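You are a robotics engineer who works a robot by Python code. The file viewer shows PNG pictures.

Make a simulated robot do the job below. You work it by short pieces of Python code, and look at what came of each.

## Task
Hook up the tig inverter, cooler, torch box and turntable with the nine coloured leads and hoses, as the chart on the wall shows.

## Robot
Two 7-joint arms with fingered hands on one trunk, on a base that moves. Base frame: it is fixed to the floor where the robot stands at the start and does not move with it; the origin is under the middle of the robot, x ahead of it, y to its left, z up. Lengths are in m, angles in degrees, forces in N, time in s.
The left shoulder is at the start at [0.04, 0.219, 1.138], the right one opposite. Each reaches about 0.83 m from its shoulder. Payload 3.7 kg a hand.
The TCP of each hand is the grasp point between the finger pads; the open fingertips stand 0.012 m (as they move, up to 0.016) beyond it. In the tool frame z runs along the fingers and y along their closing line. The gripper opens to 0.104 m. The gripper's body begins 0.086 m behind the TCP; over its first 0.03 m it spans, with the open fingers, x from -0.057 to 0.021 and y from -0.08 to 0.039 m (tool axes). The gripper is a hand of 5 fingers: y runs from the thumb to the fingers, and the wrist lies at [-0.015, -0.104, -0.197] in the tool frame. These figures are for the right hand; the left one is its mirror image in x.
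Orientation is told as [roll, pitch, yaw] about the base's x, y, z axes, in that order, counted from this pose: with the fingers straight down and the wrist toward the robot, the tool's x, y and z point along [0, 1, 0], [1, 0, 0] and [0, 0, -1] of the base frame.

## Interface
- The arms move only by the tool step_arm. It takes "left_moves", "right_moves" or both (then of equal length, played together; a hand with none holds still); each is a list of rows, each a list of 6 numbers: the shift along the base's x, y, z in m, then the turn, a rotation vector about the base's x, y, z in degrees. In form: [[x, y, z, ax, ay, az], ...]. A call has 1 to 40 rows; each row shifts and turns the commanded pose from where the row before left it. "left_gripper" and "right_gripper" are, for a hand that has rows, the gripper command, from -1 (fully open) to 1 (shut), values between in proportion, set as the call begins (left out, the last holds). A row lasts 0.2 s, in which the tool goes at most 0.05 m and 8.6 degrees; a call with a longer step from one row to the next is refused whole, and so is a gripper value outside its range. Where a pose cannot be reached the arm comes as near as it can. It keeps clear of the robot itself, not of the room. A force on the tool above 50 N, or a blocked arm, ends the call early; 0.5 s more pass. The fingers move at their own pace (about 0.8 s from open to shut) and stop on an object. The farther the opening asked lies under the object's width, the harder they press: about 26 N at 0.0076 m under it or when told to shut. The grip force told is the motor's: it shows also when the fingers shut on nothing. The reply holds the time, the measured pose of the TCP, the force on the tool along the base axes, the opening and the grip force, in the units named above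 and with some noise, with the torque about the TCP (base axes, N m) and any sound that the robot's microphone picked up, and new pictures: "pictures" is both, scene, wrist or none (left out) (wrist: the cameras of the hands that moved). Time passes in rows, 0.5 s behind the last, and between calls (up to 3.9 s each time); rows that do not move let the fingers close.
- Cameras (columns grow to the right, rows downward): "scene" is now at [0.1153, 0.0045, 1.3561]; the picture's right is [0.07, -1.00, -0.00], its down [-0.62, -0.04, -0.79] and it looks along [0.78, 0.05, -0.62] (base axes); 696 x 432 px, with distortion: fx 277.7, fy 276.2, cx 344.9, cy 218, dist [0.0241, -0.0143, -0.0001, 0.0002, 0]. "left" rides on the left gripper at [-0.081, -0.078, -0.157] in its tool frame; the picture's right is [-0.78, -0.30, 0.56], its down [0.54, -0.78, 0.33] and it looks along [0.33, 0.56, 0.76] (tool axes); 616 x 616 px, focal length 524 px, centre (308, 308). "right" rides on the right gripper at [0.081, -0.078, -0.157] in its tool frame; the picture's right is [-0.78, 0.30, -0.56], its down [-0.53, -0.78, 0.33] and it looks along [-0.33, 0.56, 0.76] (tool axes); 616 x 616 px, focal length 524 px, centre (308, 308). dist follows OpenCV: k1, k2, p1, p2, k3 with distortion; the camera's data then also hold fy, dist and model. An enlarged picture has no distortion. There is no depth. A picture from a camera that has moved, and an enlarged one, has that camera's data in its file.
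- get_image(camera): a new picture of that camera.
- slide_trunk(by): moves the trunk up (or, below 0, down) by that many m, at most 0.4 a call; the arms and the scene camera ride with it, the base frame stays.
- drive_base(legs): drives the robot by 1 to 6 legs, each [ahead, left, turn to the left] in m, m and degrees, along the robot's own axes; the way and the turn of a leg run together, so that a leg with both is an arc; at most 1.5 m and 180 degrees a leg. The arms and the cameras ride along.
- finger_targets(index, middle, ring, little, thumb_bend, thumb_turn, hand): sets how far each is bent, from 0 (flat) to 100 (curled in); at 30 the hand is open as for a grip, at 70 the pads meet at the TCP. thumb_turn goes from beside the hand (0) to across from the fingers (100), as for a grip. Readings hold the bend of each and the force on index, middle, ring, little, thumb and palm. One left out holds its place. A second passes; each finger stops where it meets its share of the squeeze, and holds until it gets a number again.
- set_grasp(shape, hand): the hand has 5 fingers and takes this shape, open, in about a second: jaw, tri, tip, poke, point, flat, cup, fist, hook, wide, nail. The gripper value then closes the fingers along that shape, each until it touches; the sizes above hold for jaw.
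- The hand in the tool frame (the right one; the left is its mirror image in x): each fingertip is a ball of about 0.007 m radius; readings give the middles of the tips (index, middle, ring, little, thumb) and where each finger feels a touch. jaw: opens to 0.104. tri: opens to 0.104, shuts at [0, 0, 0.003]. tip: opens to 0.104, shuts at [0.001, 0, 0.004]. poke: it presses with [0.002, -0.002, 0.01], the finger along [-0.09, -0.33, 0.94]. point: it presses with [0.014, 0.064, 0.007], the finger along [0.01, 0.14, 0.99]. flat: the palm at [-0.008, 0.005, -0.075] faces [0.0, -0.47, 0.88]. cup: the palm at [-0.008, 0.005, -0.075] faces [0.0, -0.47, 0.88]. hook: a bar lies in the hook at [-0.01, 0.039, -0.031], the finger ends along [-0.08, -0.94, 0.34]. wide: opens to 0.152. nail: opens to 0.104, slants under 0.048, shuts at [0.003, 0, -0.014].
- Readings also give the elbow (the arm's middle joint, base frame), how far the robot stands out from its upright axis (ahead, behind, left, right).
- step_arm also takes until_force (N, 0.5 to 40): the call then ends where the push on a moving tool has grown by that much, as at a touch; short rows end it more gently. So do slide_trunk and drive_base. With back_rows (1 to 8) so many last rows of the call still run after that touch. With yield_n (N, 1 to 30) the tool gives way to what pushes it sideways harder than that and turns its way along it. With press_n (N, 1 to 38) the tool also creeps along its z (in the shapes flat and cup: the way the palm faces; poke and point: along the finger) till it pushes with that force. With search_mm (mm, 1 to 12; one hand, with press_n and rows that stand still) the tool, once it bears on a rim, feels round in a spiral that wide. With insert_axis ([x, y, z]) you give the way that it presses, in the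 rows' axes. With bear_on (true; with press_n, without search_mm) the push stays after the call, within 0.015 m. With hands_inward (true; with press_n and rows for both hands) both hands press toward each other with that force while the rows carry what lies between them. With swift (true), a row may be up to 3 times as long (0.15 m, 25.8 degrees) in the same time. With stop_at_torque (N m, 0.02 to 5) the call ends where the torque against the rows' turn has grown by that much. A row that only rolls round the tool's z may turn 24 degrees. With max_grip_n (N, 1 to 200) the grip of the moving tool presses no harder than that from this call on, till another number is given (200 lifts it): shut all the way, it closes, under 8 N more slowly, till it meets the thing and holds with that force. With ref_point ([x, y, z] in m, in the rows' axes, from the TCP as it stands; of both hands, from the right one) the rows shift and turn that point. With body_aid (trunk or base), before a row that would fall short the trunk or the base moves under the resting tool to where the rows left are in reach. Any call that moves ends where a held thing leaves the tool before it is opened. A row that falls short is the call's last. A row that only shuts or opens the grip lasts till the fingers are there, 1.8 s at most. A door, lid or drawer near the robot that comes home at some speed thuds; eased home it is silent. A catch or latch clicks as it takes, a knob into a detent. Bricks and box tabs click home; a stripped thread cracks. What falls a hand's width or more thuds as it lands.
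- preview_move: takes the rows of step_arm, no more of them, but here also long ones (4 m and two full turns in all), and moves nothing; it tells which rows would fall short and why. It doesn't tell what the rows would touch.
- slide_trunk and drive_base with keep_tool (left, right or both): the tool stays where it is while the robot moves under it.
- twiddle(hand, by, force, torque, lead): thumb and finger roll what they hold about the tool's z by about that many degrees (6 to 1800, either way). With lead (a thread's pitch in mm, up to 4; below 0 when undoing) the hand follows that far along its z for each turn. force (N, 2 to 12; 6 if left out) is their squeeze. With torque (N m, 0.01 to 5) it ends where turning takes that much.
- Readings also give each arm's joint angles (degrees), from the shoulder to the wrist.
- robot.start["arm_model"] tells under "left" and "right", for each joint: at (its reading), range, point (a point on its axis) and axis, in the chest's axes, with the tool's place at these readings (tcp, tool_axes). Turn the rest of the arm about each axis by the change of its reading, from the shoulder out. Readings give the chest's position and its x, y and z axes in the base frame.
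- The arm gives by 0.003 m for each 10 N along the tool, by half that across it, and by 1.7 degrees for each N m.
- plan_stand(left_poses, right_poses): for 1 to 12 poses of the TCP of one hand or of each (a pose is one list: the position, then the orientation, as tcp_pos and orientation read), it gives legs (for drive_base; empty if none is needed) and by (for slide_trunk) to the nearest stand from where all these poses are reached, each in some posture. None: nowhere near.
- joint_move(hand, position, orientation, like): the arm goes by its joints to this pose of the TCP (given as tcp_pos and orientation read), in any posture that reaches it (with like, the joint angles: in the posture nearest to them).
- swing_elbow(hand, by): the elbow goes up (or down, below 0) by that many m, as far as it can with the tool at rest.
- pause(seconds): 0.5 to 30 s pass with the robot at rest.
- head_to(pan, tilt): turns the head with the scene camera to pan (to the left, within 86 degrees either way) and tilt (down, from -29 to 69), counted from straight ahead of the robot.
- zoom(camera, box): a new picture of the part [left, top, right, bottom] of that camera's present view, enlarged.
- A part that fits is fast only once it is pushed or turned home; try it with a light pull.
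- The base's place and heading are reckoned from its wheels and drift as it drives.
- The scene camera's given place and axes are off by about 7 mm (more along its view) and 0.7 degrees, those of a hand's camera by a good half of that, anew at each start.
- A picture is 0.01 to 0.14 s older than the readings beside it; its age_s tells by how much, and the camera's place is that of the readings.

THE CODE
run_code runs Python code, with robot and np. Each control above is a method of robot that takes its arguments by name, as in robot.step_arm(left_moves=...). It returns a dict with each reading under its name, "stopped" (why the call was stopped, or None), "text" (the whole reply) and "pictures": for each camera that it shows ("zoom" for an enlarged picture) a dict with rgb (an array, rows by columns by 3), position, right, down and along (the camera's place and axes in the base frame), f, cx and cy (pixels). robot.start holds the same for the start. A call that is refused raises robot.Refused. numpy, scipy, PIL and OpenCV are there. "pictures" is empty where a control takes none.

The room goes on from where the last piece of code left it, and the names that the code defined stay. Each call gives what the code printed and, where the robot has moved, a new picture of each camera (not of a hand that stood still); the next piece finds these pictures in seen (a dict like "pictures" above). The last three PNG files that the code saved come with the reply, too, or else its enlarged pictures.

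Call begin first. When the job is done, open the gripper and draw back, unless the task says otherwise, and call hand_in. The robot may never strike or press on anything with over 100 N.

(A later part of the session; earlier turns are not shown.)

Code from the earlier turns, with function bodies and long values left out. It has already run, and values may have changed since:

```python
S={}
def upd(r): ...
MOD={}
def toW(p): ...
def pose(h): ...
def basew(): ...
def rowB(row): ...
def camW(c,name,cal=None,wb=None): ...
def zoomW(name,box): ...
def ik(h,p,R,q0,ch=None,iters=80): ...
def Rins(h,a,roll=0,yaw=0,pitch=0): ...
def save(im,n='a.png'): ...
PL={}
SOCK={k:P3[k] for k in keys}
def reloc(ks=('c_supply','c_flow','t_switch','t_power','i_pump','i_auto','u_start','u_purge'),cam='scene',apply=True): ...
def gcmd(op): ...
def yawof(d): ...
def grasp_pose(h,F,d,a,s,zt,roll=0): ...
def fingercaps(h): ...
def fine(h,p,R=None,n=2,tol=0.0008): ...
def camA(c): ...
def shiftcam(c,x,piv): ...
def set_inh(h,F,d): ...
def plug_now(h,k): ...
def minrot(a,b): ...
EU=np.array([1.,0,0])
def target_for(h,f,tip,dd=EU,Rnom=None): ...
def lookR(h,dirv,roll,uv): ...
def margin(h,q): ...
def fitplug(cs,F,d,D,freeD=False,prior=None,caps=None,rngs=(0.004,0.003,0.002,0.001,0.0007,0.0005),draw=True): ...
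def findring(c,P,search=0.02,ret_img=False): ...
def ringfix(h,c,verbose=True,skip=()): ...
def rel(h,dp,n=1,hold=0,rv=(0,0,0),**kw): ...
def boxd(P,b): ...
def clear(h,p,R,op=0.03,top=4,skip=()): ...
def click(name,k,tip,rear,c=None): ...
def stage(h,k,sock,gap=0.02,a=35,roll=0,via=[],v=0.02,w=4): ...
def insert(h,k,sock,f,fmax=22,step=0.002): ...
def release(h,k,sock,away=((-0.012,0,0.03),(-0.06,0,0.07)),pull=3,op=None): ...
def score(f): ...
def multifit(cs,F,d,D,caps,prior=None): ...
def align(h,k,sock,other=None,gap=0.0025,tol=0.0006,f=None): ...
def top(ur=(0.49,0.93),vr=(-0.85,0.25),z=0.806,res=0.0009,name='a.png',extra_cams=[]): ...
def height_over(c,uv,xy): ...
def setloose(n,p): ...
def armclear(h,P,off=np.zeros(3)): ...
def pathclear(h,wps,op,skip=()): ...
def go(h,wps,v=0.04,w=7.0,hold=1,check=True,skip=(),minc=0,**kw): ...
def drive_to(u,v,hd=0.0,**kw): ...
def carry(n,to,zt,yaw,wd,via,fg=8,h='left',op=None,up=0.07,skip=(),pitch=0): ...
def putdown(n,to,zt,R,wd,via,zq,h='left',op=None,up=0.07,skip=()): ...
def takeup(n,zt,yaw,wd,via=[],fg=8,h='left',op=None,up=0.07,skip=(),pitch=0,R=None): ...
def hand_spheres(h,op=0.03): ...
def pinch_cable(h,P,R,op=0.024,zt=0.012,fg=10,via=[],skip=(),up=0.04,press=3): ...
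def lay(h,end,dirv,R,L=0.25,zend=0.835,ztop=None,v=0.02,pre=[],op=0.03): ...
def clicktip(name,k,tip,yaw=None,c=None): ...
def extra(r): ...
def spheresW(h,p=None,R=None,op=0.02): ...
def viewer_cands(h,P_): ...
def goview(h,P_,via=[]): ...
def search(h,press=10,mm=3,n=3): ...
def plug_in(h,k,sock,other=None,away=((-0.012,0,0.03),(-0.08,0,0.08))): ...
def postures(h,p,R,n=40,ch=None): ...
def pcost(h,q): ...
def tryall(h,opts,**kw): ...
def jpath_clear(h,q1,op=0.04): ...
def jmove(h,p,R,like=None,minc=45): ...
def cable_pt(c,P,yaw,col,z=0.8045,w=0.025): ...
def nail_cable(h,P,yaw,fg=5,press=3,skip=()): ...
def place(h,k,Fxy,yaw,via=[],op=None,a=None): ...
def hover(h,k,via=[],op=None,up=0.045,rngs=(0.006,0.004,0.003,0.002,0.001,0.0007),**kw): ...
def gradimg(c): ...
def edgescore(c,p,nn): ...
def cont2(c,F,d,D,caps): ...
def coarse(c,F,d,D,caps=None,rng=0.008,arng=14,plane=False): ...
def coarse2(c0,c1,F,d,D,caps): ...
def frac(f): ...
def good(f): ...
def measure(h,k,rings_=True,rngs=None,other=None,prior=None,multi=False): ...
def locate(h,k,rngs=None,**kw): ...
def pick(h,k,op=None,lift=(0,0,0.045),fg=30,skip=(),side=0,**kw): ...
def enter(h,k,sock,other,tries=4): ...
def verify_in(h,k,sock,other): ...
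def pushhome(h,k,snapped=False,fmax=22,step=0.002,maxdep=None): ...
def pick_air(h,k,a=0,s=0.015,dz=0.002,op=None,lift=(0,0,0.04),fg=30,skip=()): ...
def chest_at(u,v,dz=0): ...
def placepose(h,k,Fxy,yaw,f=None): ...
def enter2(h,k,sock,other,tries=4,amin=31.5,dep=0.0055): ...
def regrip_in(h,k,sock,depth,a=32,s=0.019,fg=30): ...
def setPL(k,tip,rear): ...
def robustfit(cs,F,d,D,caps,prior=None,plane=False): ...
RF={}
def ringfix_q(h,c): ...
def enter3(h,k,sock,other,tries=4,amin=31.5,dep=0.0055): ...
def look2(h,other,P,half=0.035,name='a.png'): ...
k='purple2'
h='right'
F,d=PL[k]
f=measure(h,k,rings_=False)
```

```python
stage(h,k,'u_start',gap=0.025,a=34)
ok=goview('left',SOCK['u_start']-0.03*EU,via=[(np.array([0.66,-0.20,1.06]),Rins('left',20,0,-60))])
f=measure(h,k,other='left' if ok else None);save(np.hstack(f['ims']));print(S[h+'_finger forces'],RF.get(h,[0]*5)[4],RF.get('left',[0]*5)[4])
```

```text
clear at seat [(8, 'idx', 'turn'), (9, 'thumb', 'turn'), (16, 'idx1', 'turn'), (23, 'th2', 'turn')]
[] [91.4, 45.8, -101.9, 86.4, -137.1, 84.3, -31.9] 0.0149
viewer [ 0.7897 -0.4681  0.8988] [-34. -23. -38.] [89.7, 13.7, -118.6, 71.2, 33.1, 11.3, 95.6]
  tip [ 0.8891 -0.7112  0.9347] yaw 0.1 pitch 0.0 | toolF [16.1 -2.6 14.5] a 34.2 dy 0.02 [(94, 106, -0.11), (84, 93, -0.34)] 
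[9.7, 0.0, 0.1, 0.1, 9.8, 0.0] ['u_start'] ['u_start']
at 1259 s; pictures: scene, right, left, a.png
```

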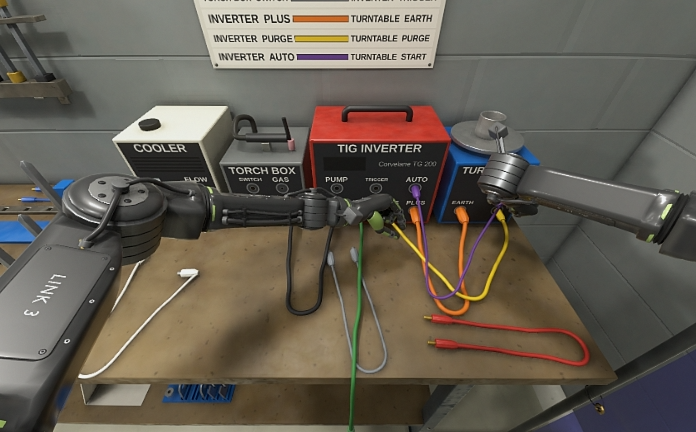

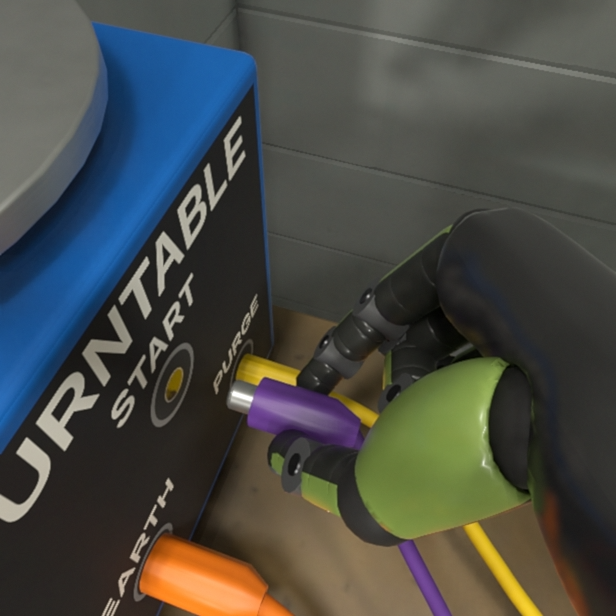

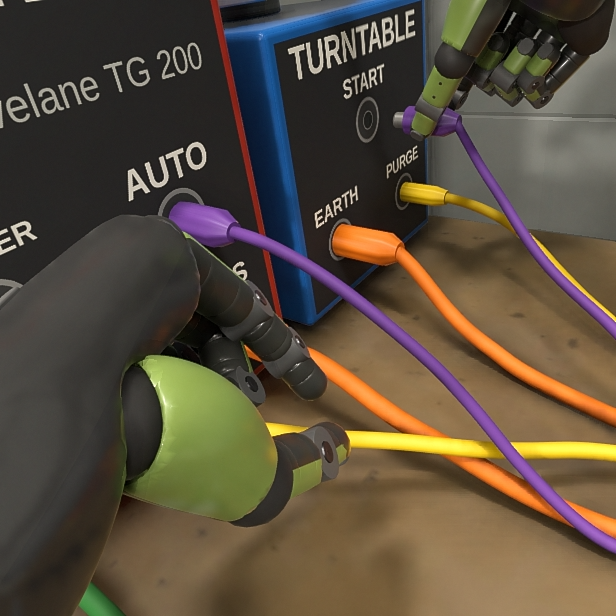

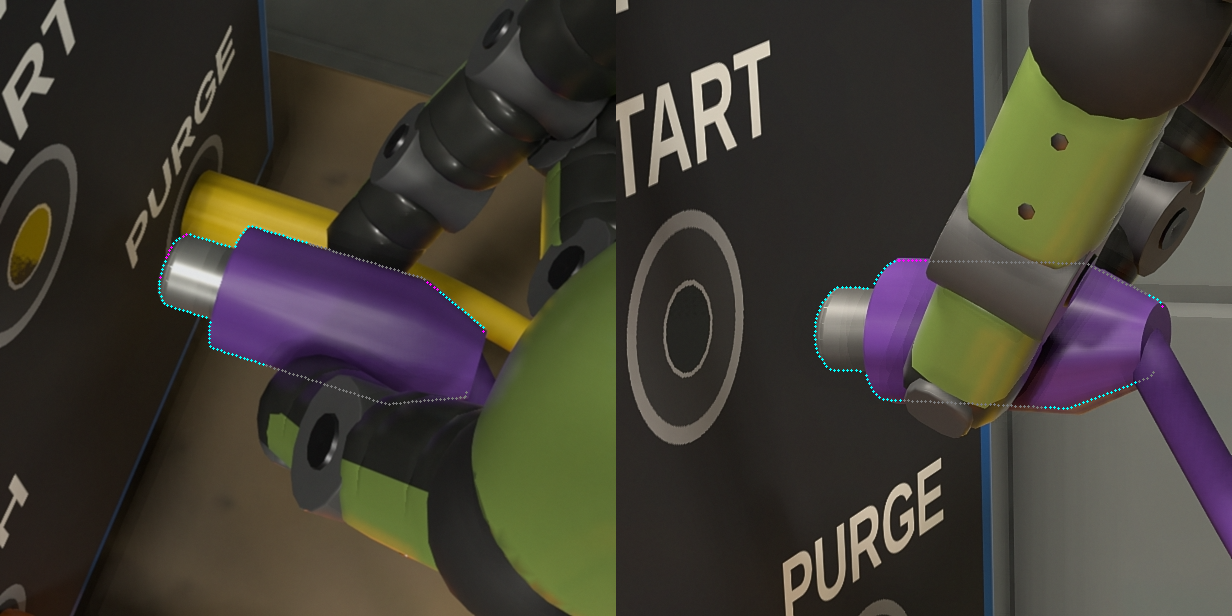

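```python
f=enter3(h,k,'u_start','left',amin=29,dep=0.005)
if f is not None:
    ok,f=verify_in(h,k,'u_start','left');print(ok,S[h+'_finger forces'])
```

```text
tip [ 0.8891 -0.7113  0.9347] yaw 0.0 pitch -0.0 | toolF [16.1 -2.6 14.5] a 34.2 dy 0.02 [(92, 106, -0.1), (84, 94, -0.32)] 
keep pitch 0
  tip [ 0.8958 -0.7066  0.9359] yaw 0.3 pitch -0.3 | toolF [16.5 -3.  15.1] a 34.5 dy 0.02 [(98, 106, -0.08), (77, 90, -0.08)] 
far err mm [-15.    0.9   0.5] ['u_start'] ['u_start']
  tip [ 0.9061 -0.7079  0.936 ] yaw 0.0 pitch -0.4 | toolF [17.1 -0.8 13.5] a 34.6 dy 0.02 [(99, 104, -0.04), (78, 86, -0.1)] 
err mm [-4.8 -0.4  0.6]
  tip [ 0.9071 -0.7076  0.9348] yaw 0.9 pitch 1.3 | toolF [17.3 -1.4 13.9] a 32.9 dy 0.01 [(99, 107, -0.03), (74, 89, 0.08)] 
err mm [-3.7 -0.1 -0.7]
entered 3.5 [-2.8 -1.4  1.1] False
  tip [ 0.916  -0.7057  0.9358] yaw 4.8 pitch 2.2 | toolF [18.3 -3.1 15. ] a 32.1 dy -0.06 [(69, 104, 0.02), (63, 86, 0.03)] BAD
in-hole check mm [5.1 1.8 0.3]
False [24.2, 0.0, 0.0, 0.0, 24.0, 0.1]
at 1267 s; pictures: scene, right, a.png, b.png
```

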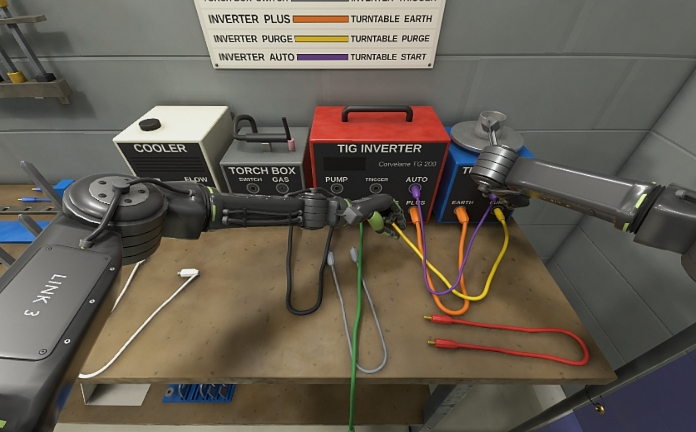

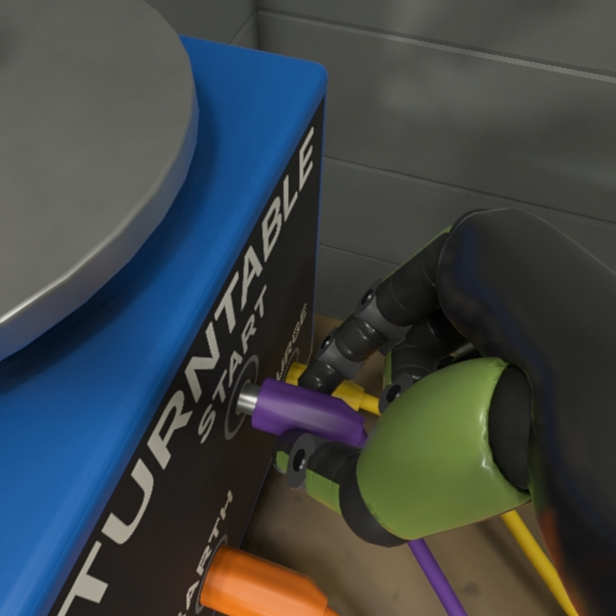

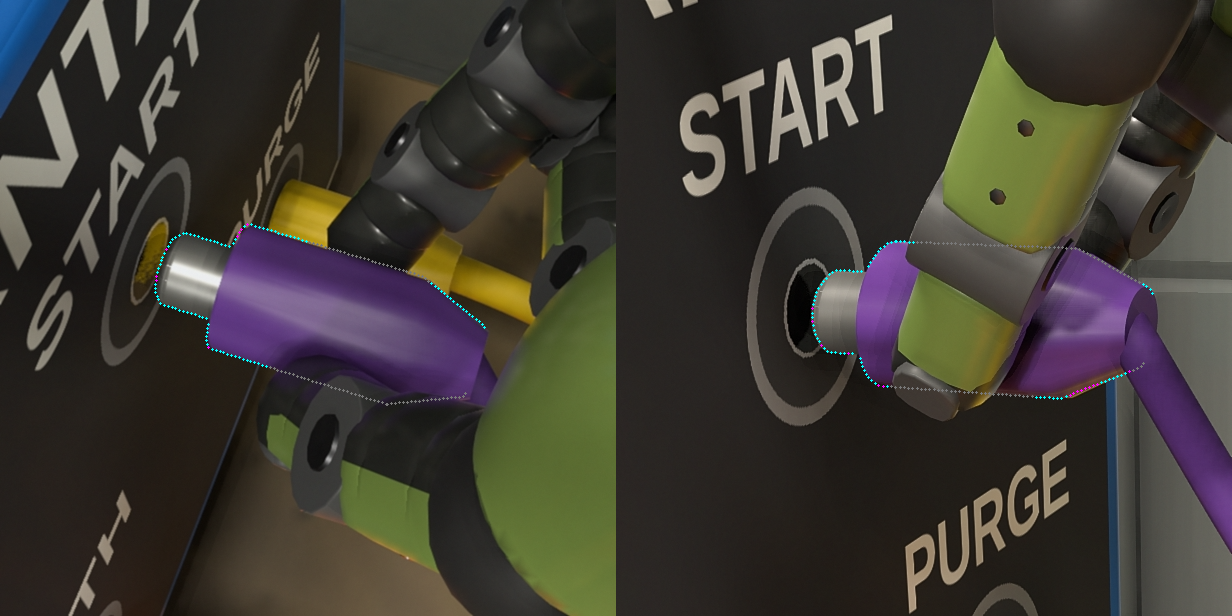

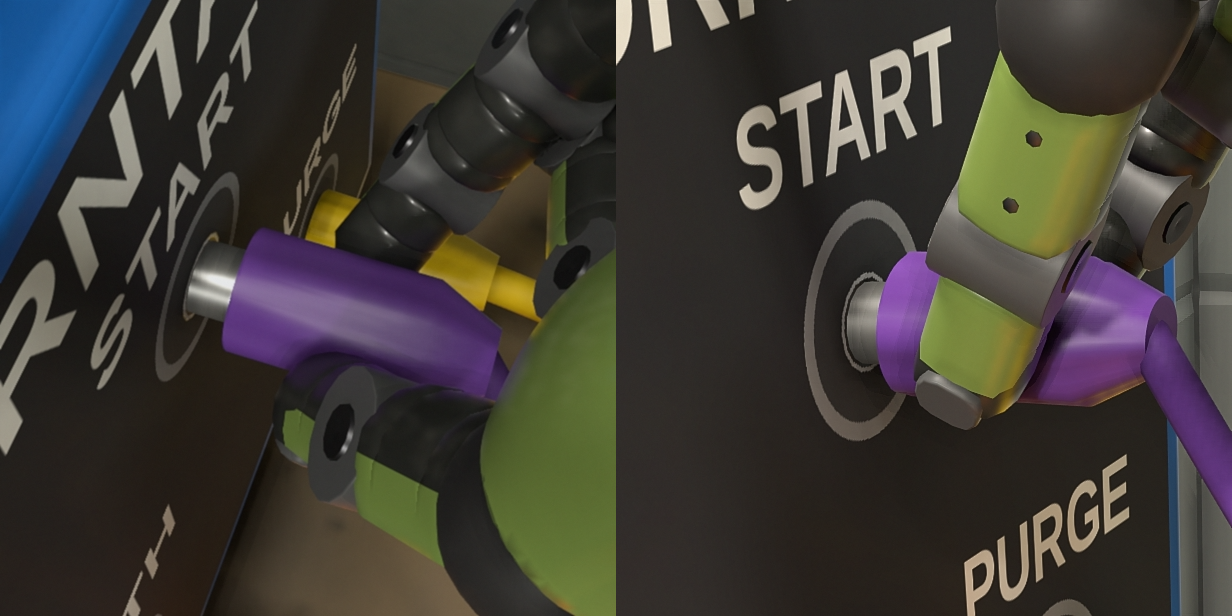

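```python
sn=pushhome(h,k,maxdep=0.012)
look2(h,'left',SOCK['u_start']-0.015*EU)
if sn: release(h,k,'u_start')
```

```text
0.7:-5,-1,1 1.6:-8,0,1 2.2:-10,1,1 3.7:-15,-1,1 7.2:-11,0,1['heard: snap'] 7.3:-14,2,1 7.6:-17,2,2
snapped True 0.0128 [23.6, 0.0, 0.0, 0.0, 25.5, 0.0]
pull -0.5:-7.1 -0.8:-5.0 -1.9:-2.2 -2.3:0.9 -1.3:4.3
released [ 0.4 -0.   0.6] []
at 1282 s; pictures: scene, right, a.png
```

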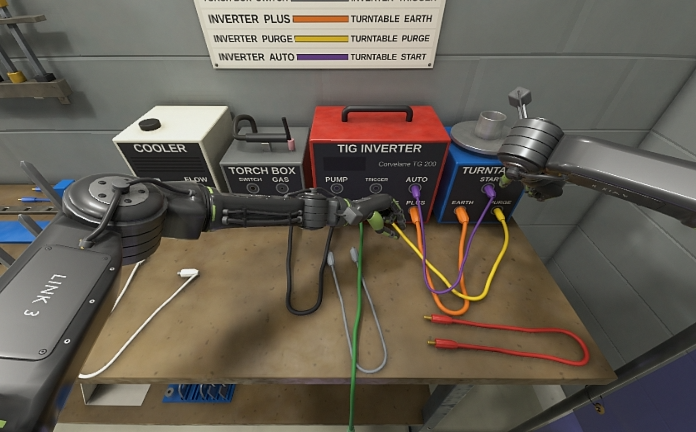

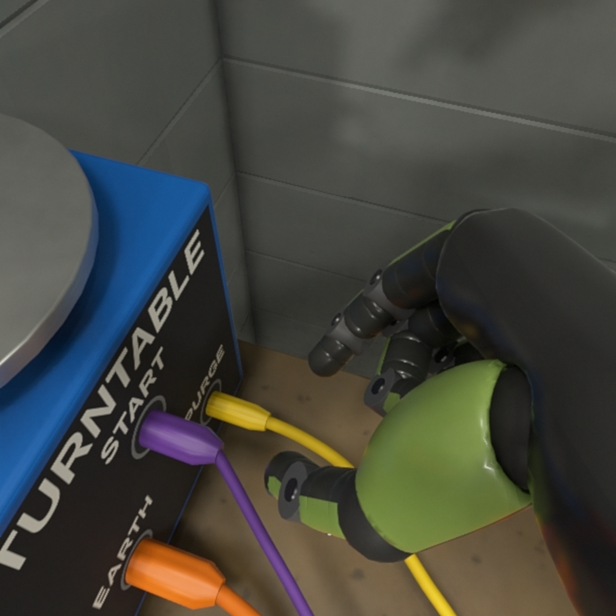

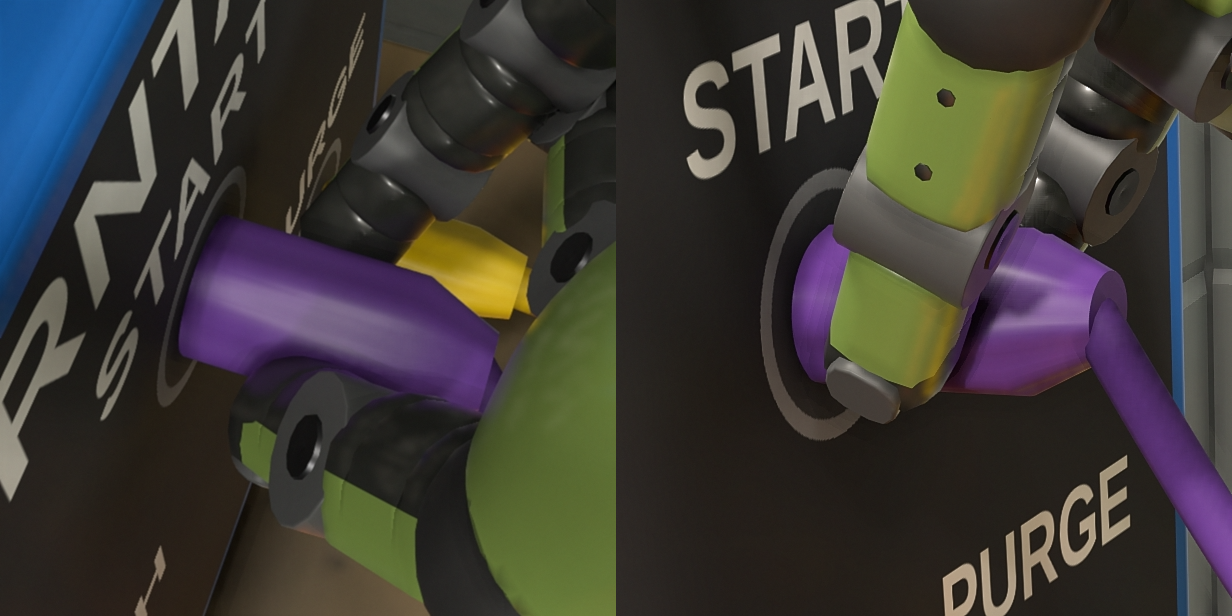

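```python
p,R=pose('left');go('left',[(p+[-0.06,0.03,0.09],R),(np.array([0.64,-0.14,1.13]),Rins('left',15,0,-55))])
go('right',[(np.array([0.72,-0.66,1.03]),Rins('right',20,0,35))])
drive_to(0.19,-0.33)
setPL('red1',(0.626,-0.511),(0.619,-0.567));setPL('red2',(0.572,-0.506),(0.567,-0.563))
h='right';k='red1'
f=hover(h,k,via=[(np.array([0.64,-0.60,0.98]),Rins('right',5,0,70))],a=0,s=0.016);save(np.hstack(f['ims']));print(S[h+'_joint angles'],toW(S['right_elbow']))
```

```text
red1 [ 0.624  -0.5271  0.8085] 82.9
red2 [ 0.5706 -0.5221  0.8085] 85.0
clear []
locate red1 [ 0.6239 -0.5263  0.81  ] yaw 82.3 pitch 0.1 moved [-0.1  0.8  1.5] [(206, 211, -0.2)] 
[89.7, 65.6, -110.3, 130.0, -142.1, 67.7, -93.6] [ 0.3745 -0.8337  1.1387]
at 1293 s; pictures: scene, right, left, a.png
```

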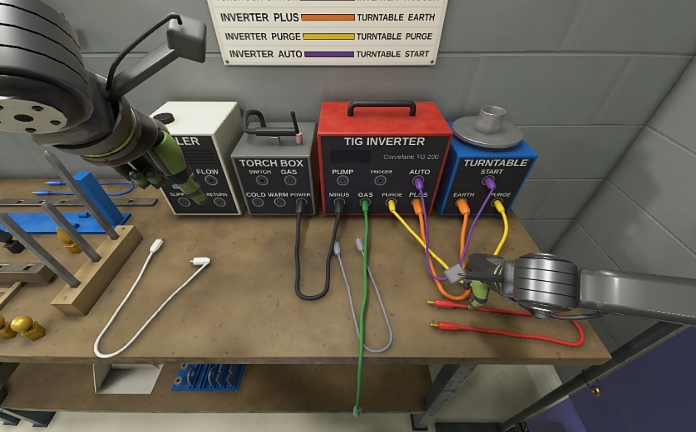

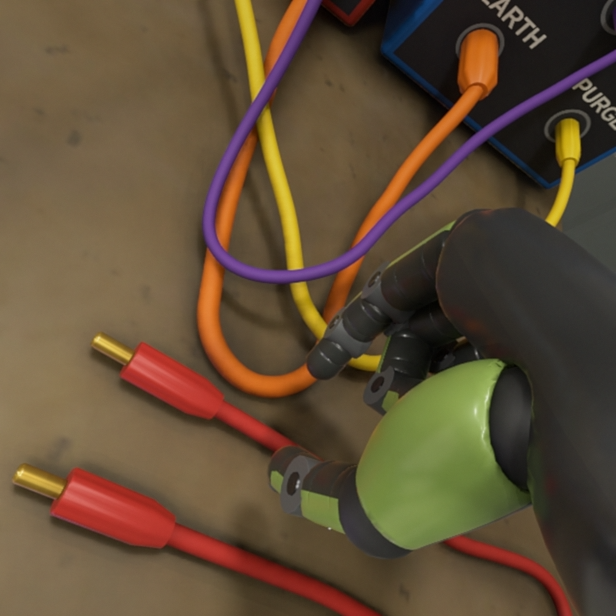

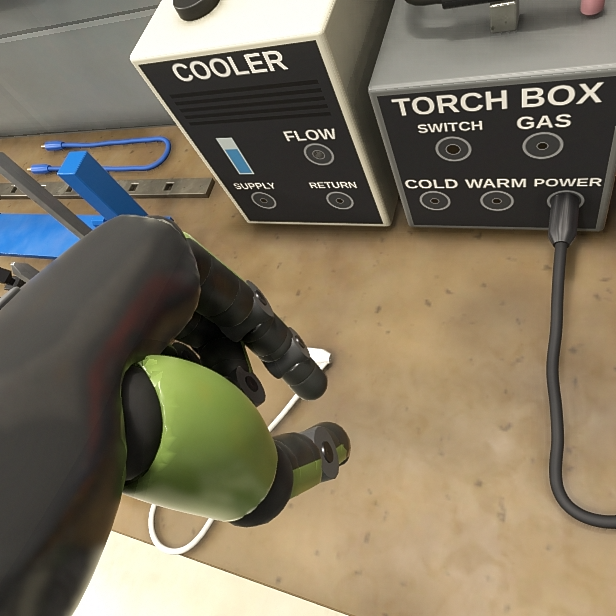

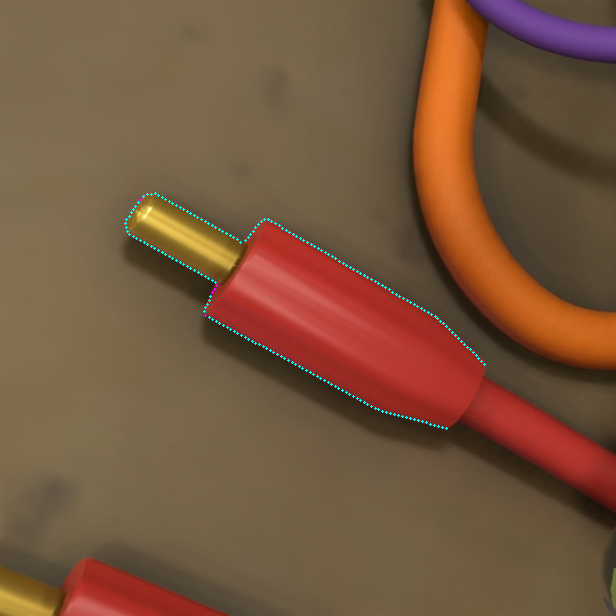

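```python
k='red2'
rel(h,[0,0,0.02],1,0)
drive_to(0.145,-0.32)
f=hover(h,k,a=0,s=0.016);save(np.hstack(f['ims']));print(S[h+'_joint angles'],toW(S['right_elbow']))
assert good(f)
f=pick(h,k,a=0,s=0.016)
```

```text
clear []
locate red2 [ 0.5713 -0.5198  0.8101] yaw 85.1 pitch 0.9 moved [0.7 2.3 1.7] [(209, 211, 0.19)] 
[89.4, 69.4, -110.4, 132.3, -142.7, 65.9, -96.7] [ 0.3143 -0.8274  1.1375]
at [ 1.  -0.9 -0.5] [ 0.   0.4 -0.5] [0.4, 0.0, 0.1, 0.0, 0.2, 0.0]
shut 0.0111 [24.7, 0.0, 0.0, 0.0, 25.0, 0.0] [-0.5  0.2  0.9] []
lifted 0.0111 [23.8, 0.1, 0.0, 0.0, 24.7, 0.0]
  tip [ 0.5749 -0.5054  0.8558] yaw 84.3 pitch 1.6 | toolF [16.2  2.   1.6] a -1.3 dy 0.02 [(109, 110, -0.15)]
at 1304 s; pictures: scene, right, left, a.png
```

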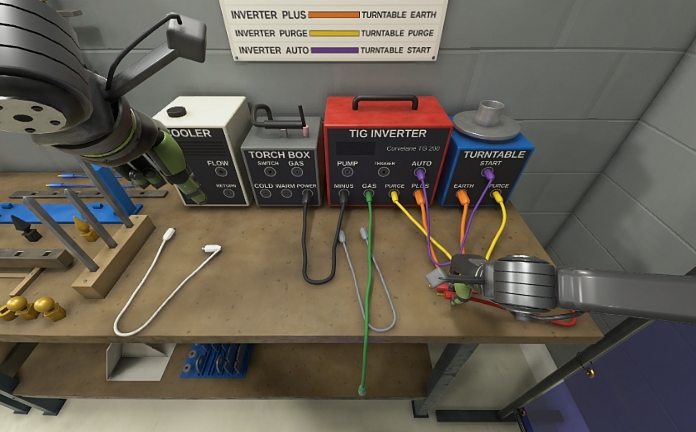

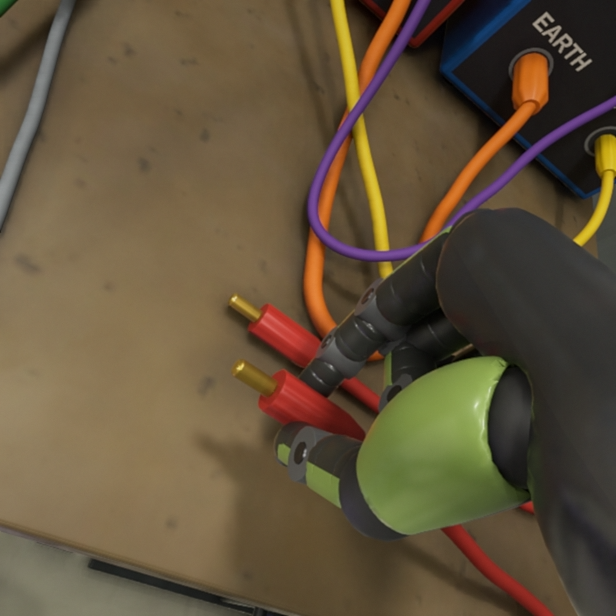

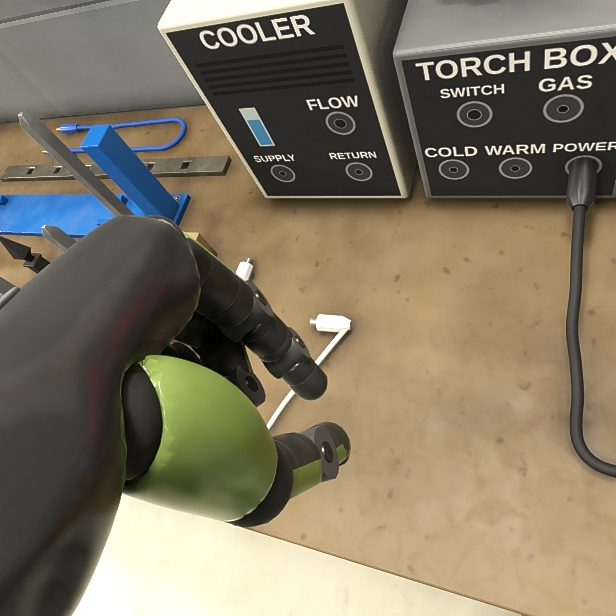

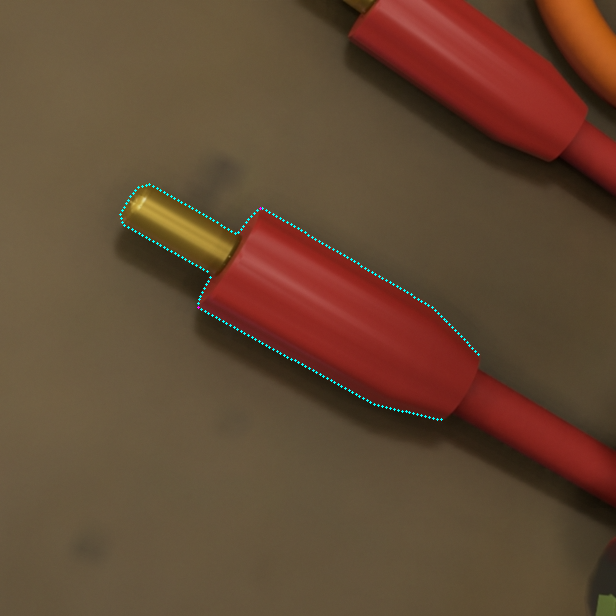

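```python
print(S['trunk travel left (down, up)'])
upd(robot.slide_trunk(by=min(0.08,S['trunk travel left (down, up)'][1]-0.005)))
tryall(h,[[(np.array([0.60,-0.57,1.05]),Rins(h,0,0,78,-25)),(np.array([0.63,-0.60,1.22]),Rins(h,0,0,70,-45)),(np.array([0.64,-0.57,1.36]),Rins(h,0,0,68,-60)),(np.array([0.64,-0.50,1.49]),Rins(h,0,0,68,-70))],
[(np.array([0.62,-0.54,1.05]),Rins(h,0,0,70,-25)),(np.array([0.66,-0.55,1.22]),Rins(h,0,0,60,-45)),(np.array([0.66,-0.53,1.36]),Rins(h,0,0,60,-60)),(np.array([0.65,-0.48,1.49]),Rins(h,0,0,60,-70))]],v=0.015,w=4,hold=6)
print(S[h+'_finger forces'],S[h+'_joint angles'],toW(S['right_elbow']),pose('left')[0])
```

```text
[-0.383, 0.088]
[23.6, 0.1, 0.0, 0.0, 23.6, 0.0] [127.8, 57.6, -75.5, 96.0, -84.5, 61.6, -81.9] [ 0.3292 -0.7972  1.3436] [ 0.5618 -0.1117  1.2102]
at 1317 s; pictures: scene, right, left
```

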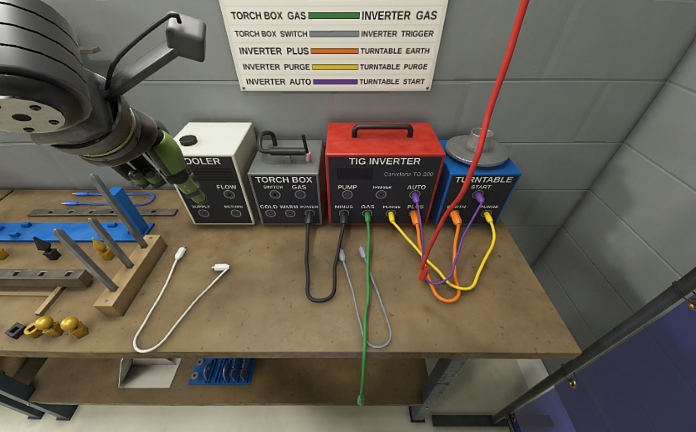

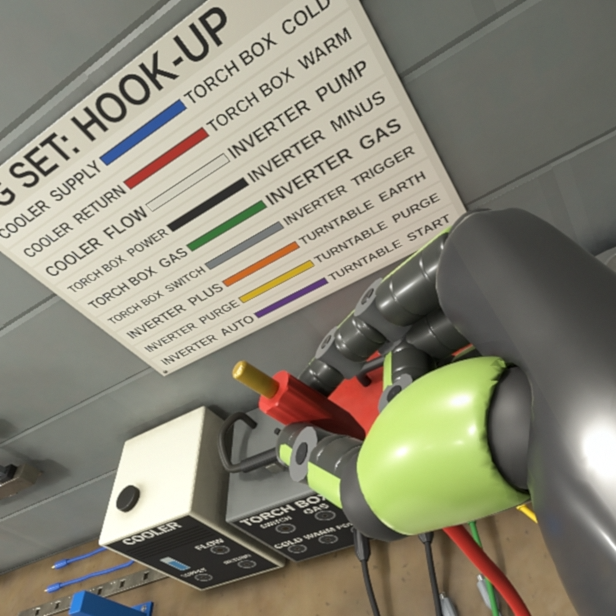

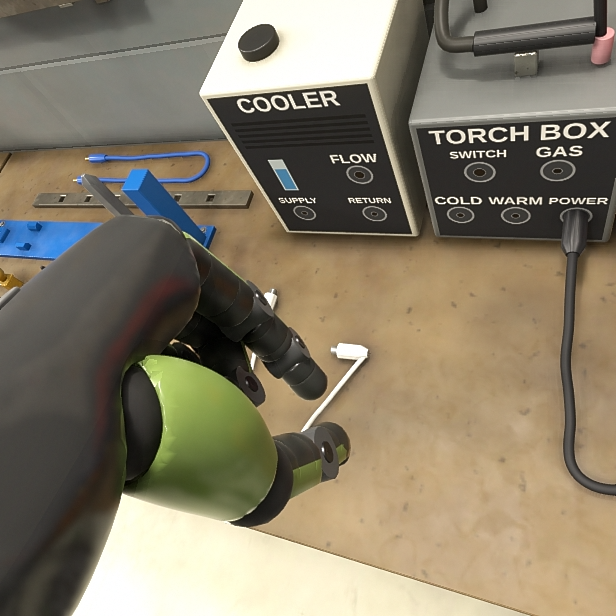

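```python
drive_to(0.19,-0.07);print(basew(),pose('right')[0],pose('left')[0])
go('left',[(np.array([0.56,0.20,1.25]),None)])
go(h,[(np.array([0.78,-0.02,1.48]),Rins(h,0,0,55,-68))],v=0.012,w=3,hold=10)
upd(robot.pause(seconds=3))
save(zoomW('scene',[220,130,480,380])['rgb'])
```

```text
(np.float64(0.19411130701278262), np.float64(-0.07628217933283535), np.float64(-0.4536710189722797)) [ 0.688  -0.2543  1.4894] [0.6113 0.1333 1.209 ]
at 1336 s; pictures: scene, right, left, a.png
```

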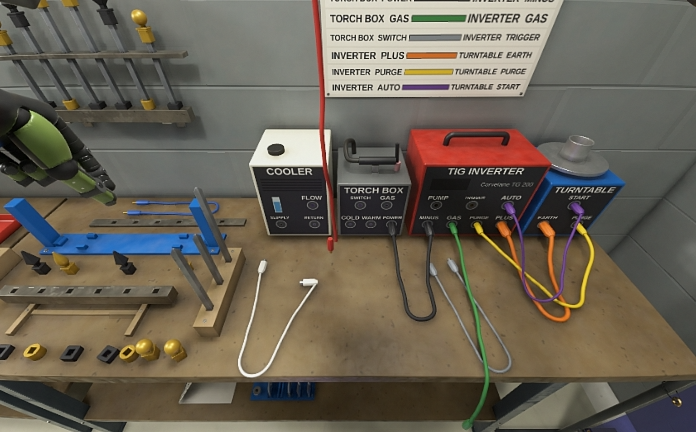

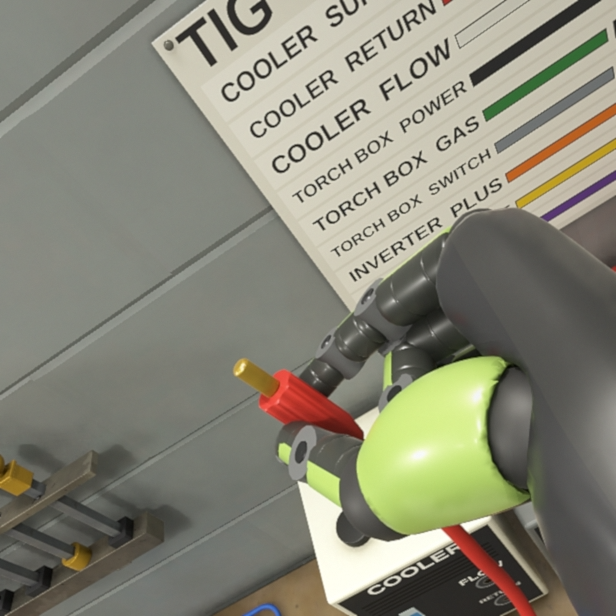

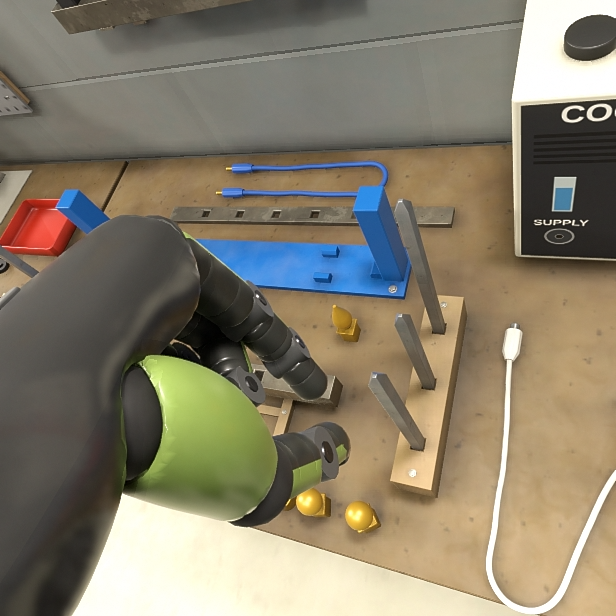

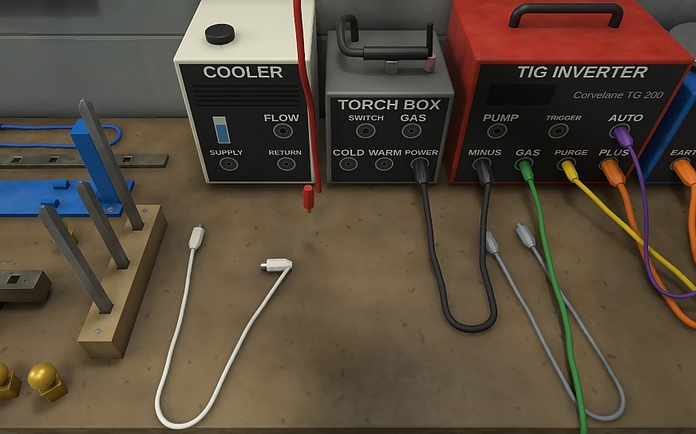

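```python
cbL=camW(seen['left'],'left');cbS=camW(seen['scene'],'scene')
go(h,[(np.array([0.80,-0.055,1.46]),Rins(h,0,0,55,-68)),(np.array([0.80,-0.055,1.415]),Rins(h,0,0,55,-66))],v=0.01,w=3,hold=6)
go(h,[(np.array([0.75,-0.055,1.35]),Rins(h,0,0,50,-58)),(np.array([0.67,-0.06,1.24]),Rins(h,0,0,45,-45)),(np.array([0.62,-0.08,1.14]),Rins(h,0,0,40,-30)),(np.array([0.63,-0.11,1.05]),Rins(h,0,0,35,-15))],v=0.015,w=4,hold=2)
upd(robot.slide_trunk(by=-0.08,keep_tool='left'))
f=measure(h,k,rings_=False)
top(vr=(-0.55,0.3))
```

```text
tip [ 0.6548 -0.0928  0.9776] yaw 33.9 pitch 18.5 | toolF [15.3  1.3  2.6] a -3.6 dy 0.02 [(108, 108, -0.22)]
at 1351 s; pictures: scene, right, a.png
```

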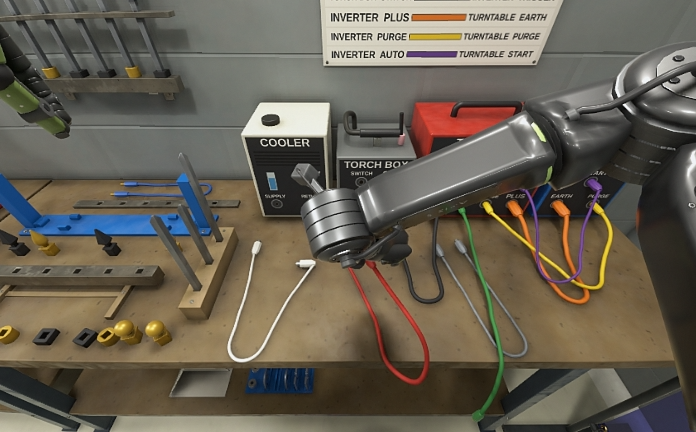

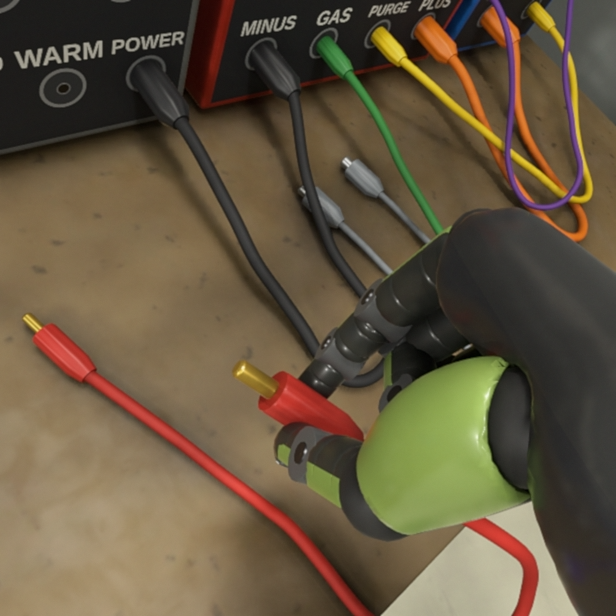

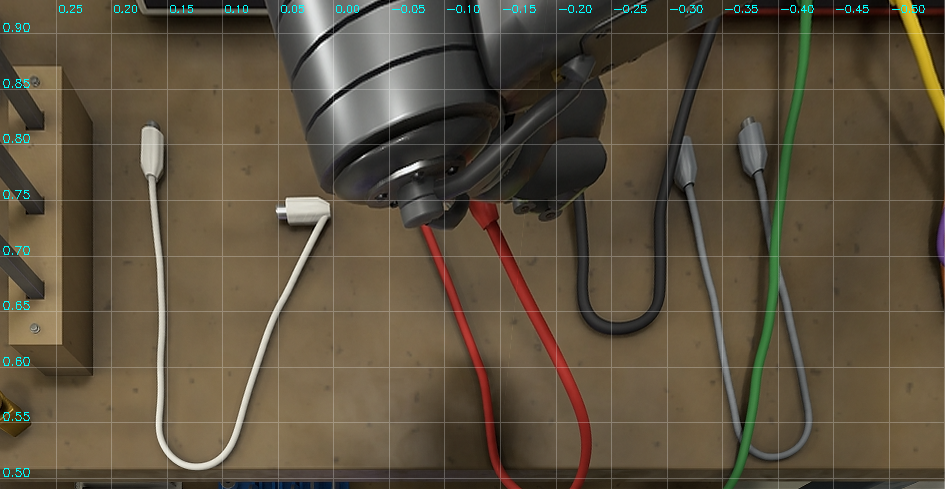

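```python
go(h,[(np.array([0.73,-0.14,0.90]),Rins(h,-3,0,22,0))],v=0.015,w=4,hold=2)
f=measure(h,k,rings_=False)
place(h,k,(0.775,-0.14),15)
f=locate(h,k)
p,R=pose(h);go(h,[(p+[-0.02,-0.02,0.09],R),(np.array([0.68,-0.36,1.05]),Rins('right',15,0,50))])
reloc(['c_supply','c_return','c_flow','t_switch','t_gas','i_pump','t_cold','t_warm'])
top(vr=(-0.55,0.3))
```

```text
tip [ 0.7623 -0.1274  0.8982] yaw 20.8 pitch 3.1 | toolF [18.3 -0.   1.5] a -5.8 dy 0.02 [(108, 109, -0.23)] 
locate red2 [ 0.777  -0.1424  0.8088] yaw 5.7 pitch -1.7 moved [ 2.  -2.4  0.3] [(64, 110, -0.27)] BAD
reloc 8 shift mm [0.2 6.8] deg -0.04 res mm [0.01 0.03 0.08 0.05 0.05 0.09 0.01 0.02] base [ 0.194 -0.069 -0.489]
at 1364 s; pictures: scene, right, a.png
```

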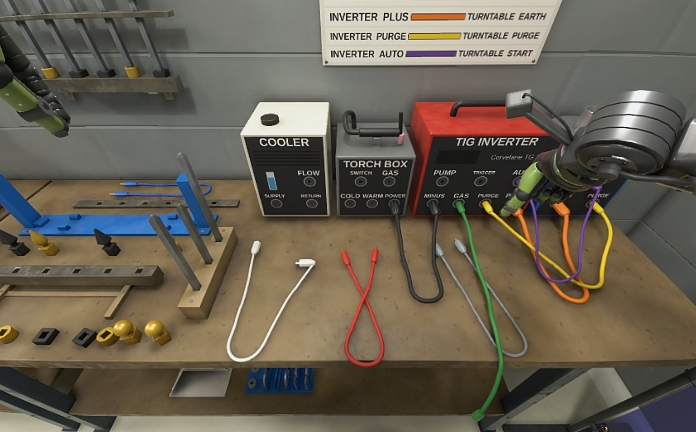

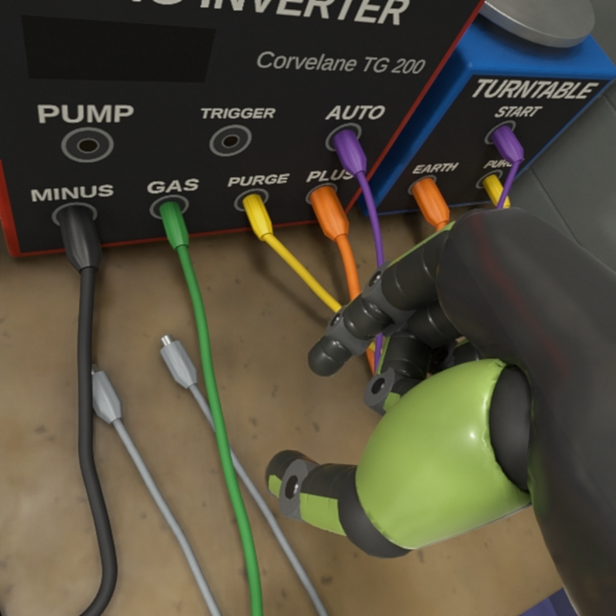

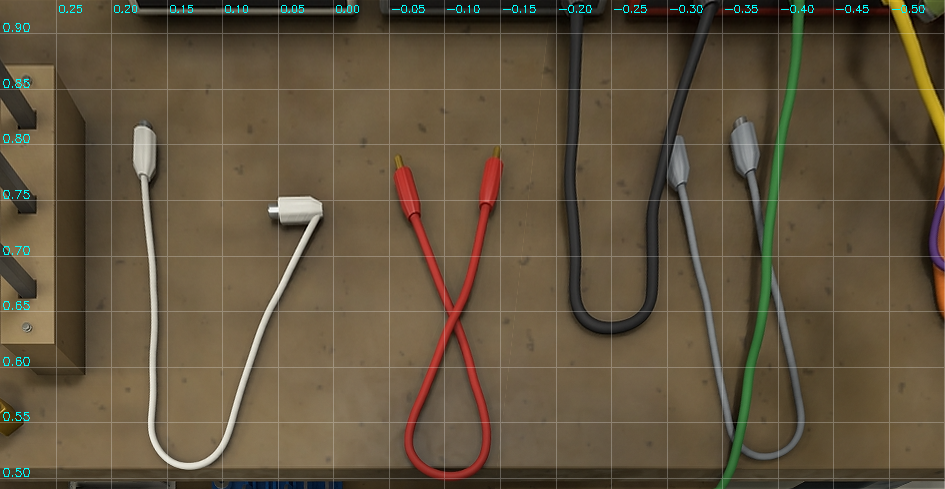

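```python
setPL('red2',(0.797,-0.148),(0.745,-0.137));setPL('red1',(0.79,-0.057),(0.738,-0.072))
drive_to(0.22,-0.30)
reloc(['c_supply','c_return','c_flow','t_switch','t_gas','i_pump','t_cold','t_warm'])
h='left';k='red2'
f=hover(h,k,via=[(np.array([0.66,-0.10,1.05]),Rins('left',25,0,-30))],a=35);save(np.hstack(f['ims']))
assert good(f)
f=pick(h,k,a=35)
print(S[h+'_joint angles'])
```

```text
red2 [ 0.7812 -0.1446  0.8085] -11.9
red1 [ 0.7744 -0.0615  0.8085] 16.1
reloc 8 shift mm [ 1.4 -6.2] deg 0.02 res mm [0.09 0.01 0.08 0.08 0.08 0.07 0.05 0.04] base [ 0.224 -0.302 -0.464]
clear []
locate red2 [ 0.7777 -0.143   0.8089] yaw -11.4 pitch -1.8 moved [-3.4  1.7  0.4] [(196, 203, 0.22)] 
at [ 0.4 -0.1  0.8] [-0.2 -0.6 -0.5] [0.0, 0.0, 0.0, 0.1, 0.3, 0.1]
shut 0.0111 [21.9, 0.1, 0.0, 0.0, 21.6, 0.0] [-0.7  0.1  1.1] []
lifted 0.011 [21.5, 0.0, 0.0, 0.0, 20.6, 0.0]
  tip [ 0.7924 -0.1473  0.8552] yaw -12.8 pitch -1.2 | toolF [-12.9  -0.4  12.4] a 36.3 dy -0.03 [(112, 114, 0.0)] 
[74.7, 30.7, -96.0, 106.4, 30.0, -105.3, 166.5]
at 1380 s; pictures: scene, right, left, a.png
```

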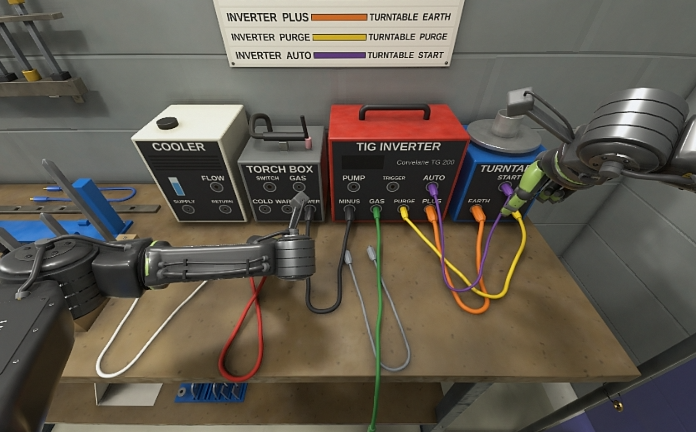

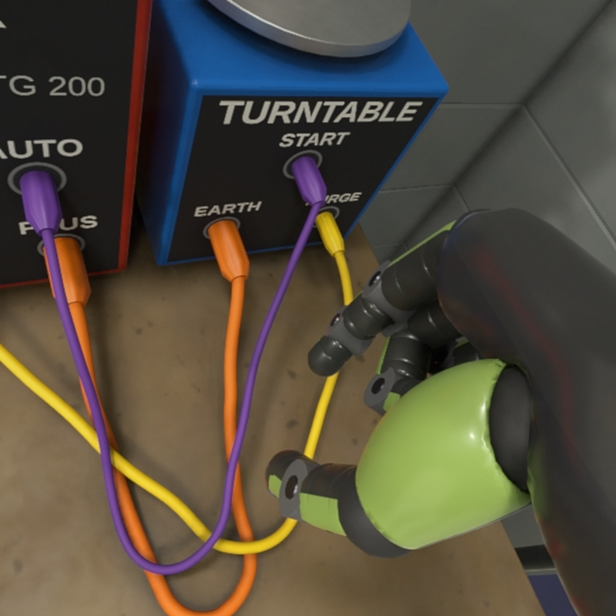

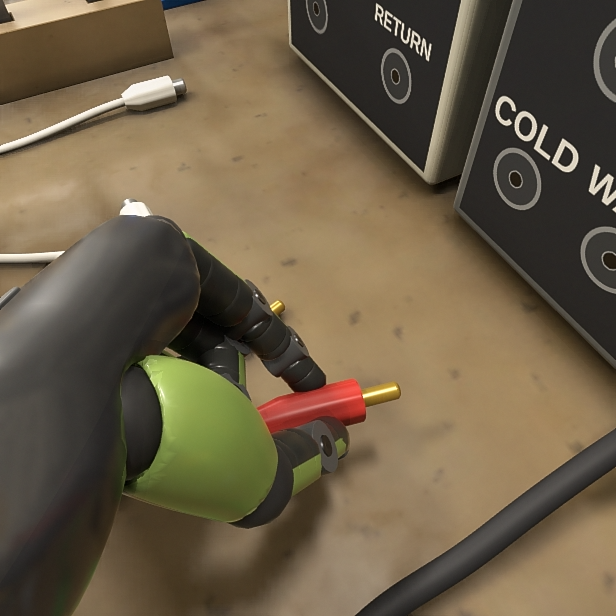

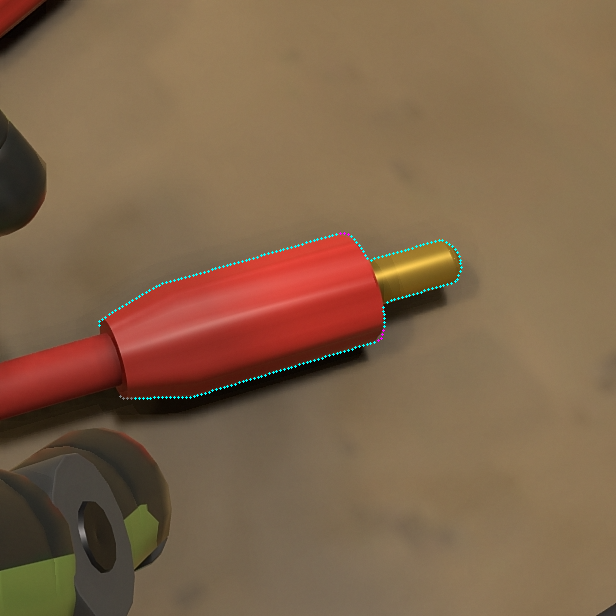

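```python
print(MOD['left']['rng'].round(0).tolist())
def seatcheck(h,dist=0.047):
    t=robot.preview_move(**{h+'_moves':[rowB([dist/4,0,0,0,0,0])]*4})['text'].split('\n')[0]
    q,e=ik(h,pose(h)[0]+dist*EU,pose(h)[1],S[h+'_joint angles']);print('seat:',t[:150],q.round(0),round(margin(h,q)))
    return t.startswith('every row')
stage(h,k,'t_warm',gap=0.025,a=35)
seatcheck(h)
ok=goview('right',SOCK['t_warm']-0.03*EU)
f=measure(h,k,other='right' if ok else None);save(np.hstack(f['ims']));print(S[h+'_finger forces'],RF.get(h,[0]*5)[4],RF.get('right',[0]*5)[4])
```

```text
[[-66.0, 170.0], [-23.0, 147.0], [-147.0, 147.0], [2.0, 144.0], [-164.0, 164.0], [-115.0, 115.0], [-172.0, 172.0]]
clear at seat [(5, 'idx', 'torch'), (5, 'thumb', 'torch'), (15, 'idx1', 'torch'), (16, 'th2', 't_power')]
[] [75.6, 17.0, -91.6, 75.3, 32.1, -101.3, 163.0] 0.011
seat: every row is in reach [ 77.  10. -91.  58.  32. -93. 156.] 16
viewer [ 0.8167 -0.424   0.9656] [-20. -33.  80.] [110.5, 39.9, -138.9, 84.1, -139.0, -33.1, -140.1]
  tip [ 0.8895 -0.1431  0.8598] yaw 0.6 pitch 4.7 | toolF [-14.   -1.   14.3] a 31.7 dy -0.02 [(113, 119, 0.12), (122, 138, 0.16)] 
[19.9, 0.0, 0.0, 0.0, 19.8, 0.1] ['c_supply', 'c_return', 't_cold', 't_warm', 't_switch'] ['t_cold', 't_warm', 't_switch', 't_gas']
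at 1387 s; pictures: scene, right, left, a.png
```

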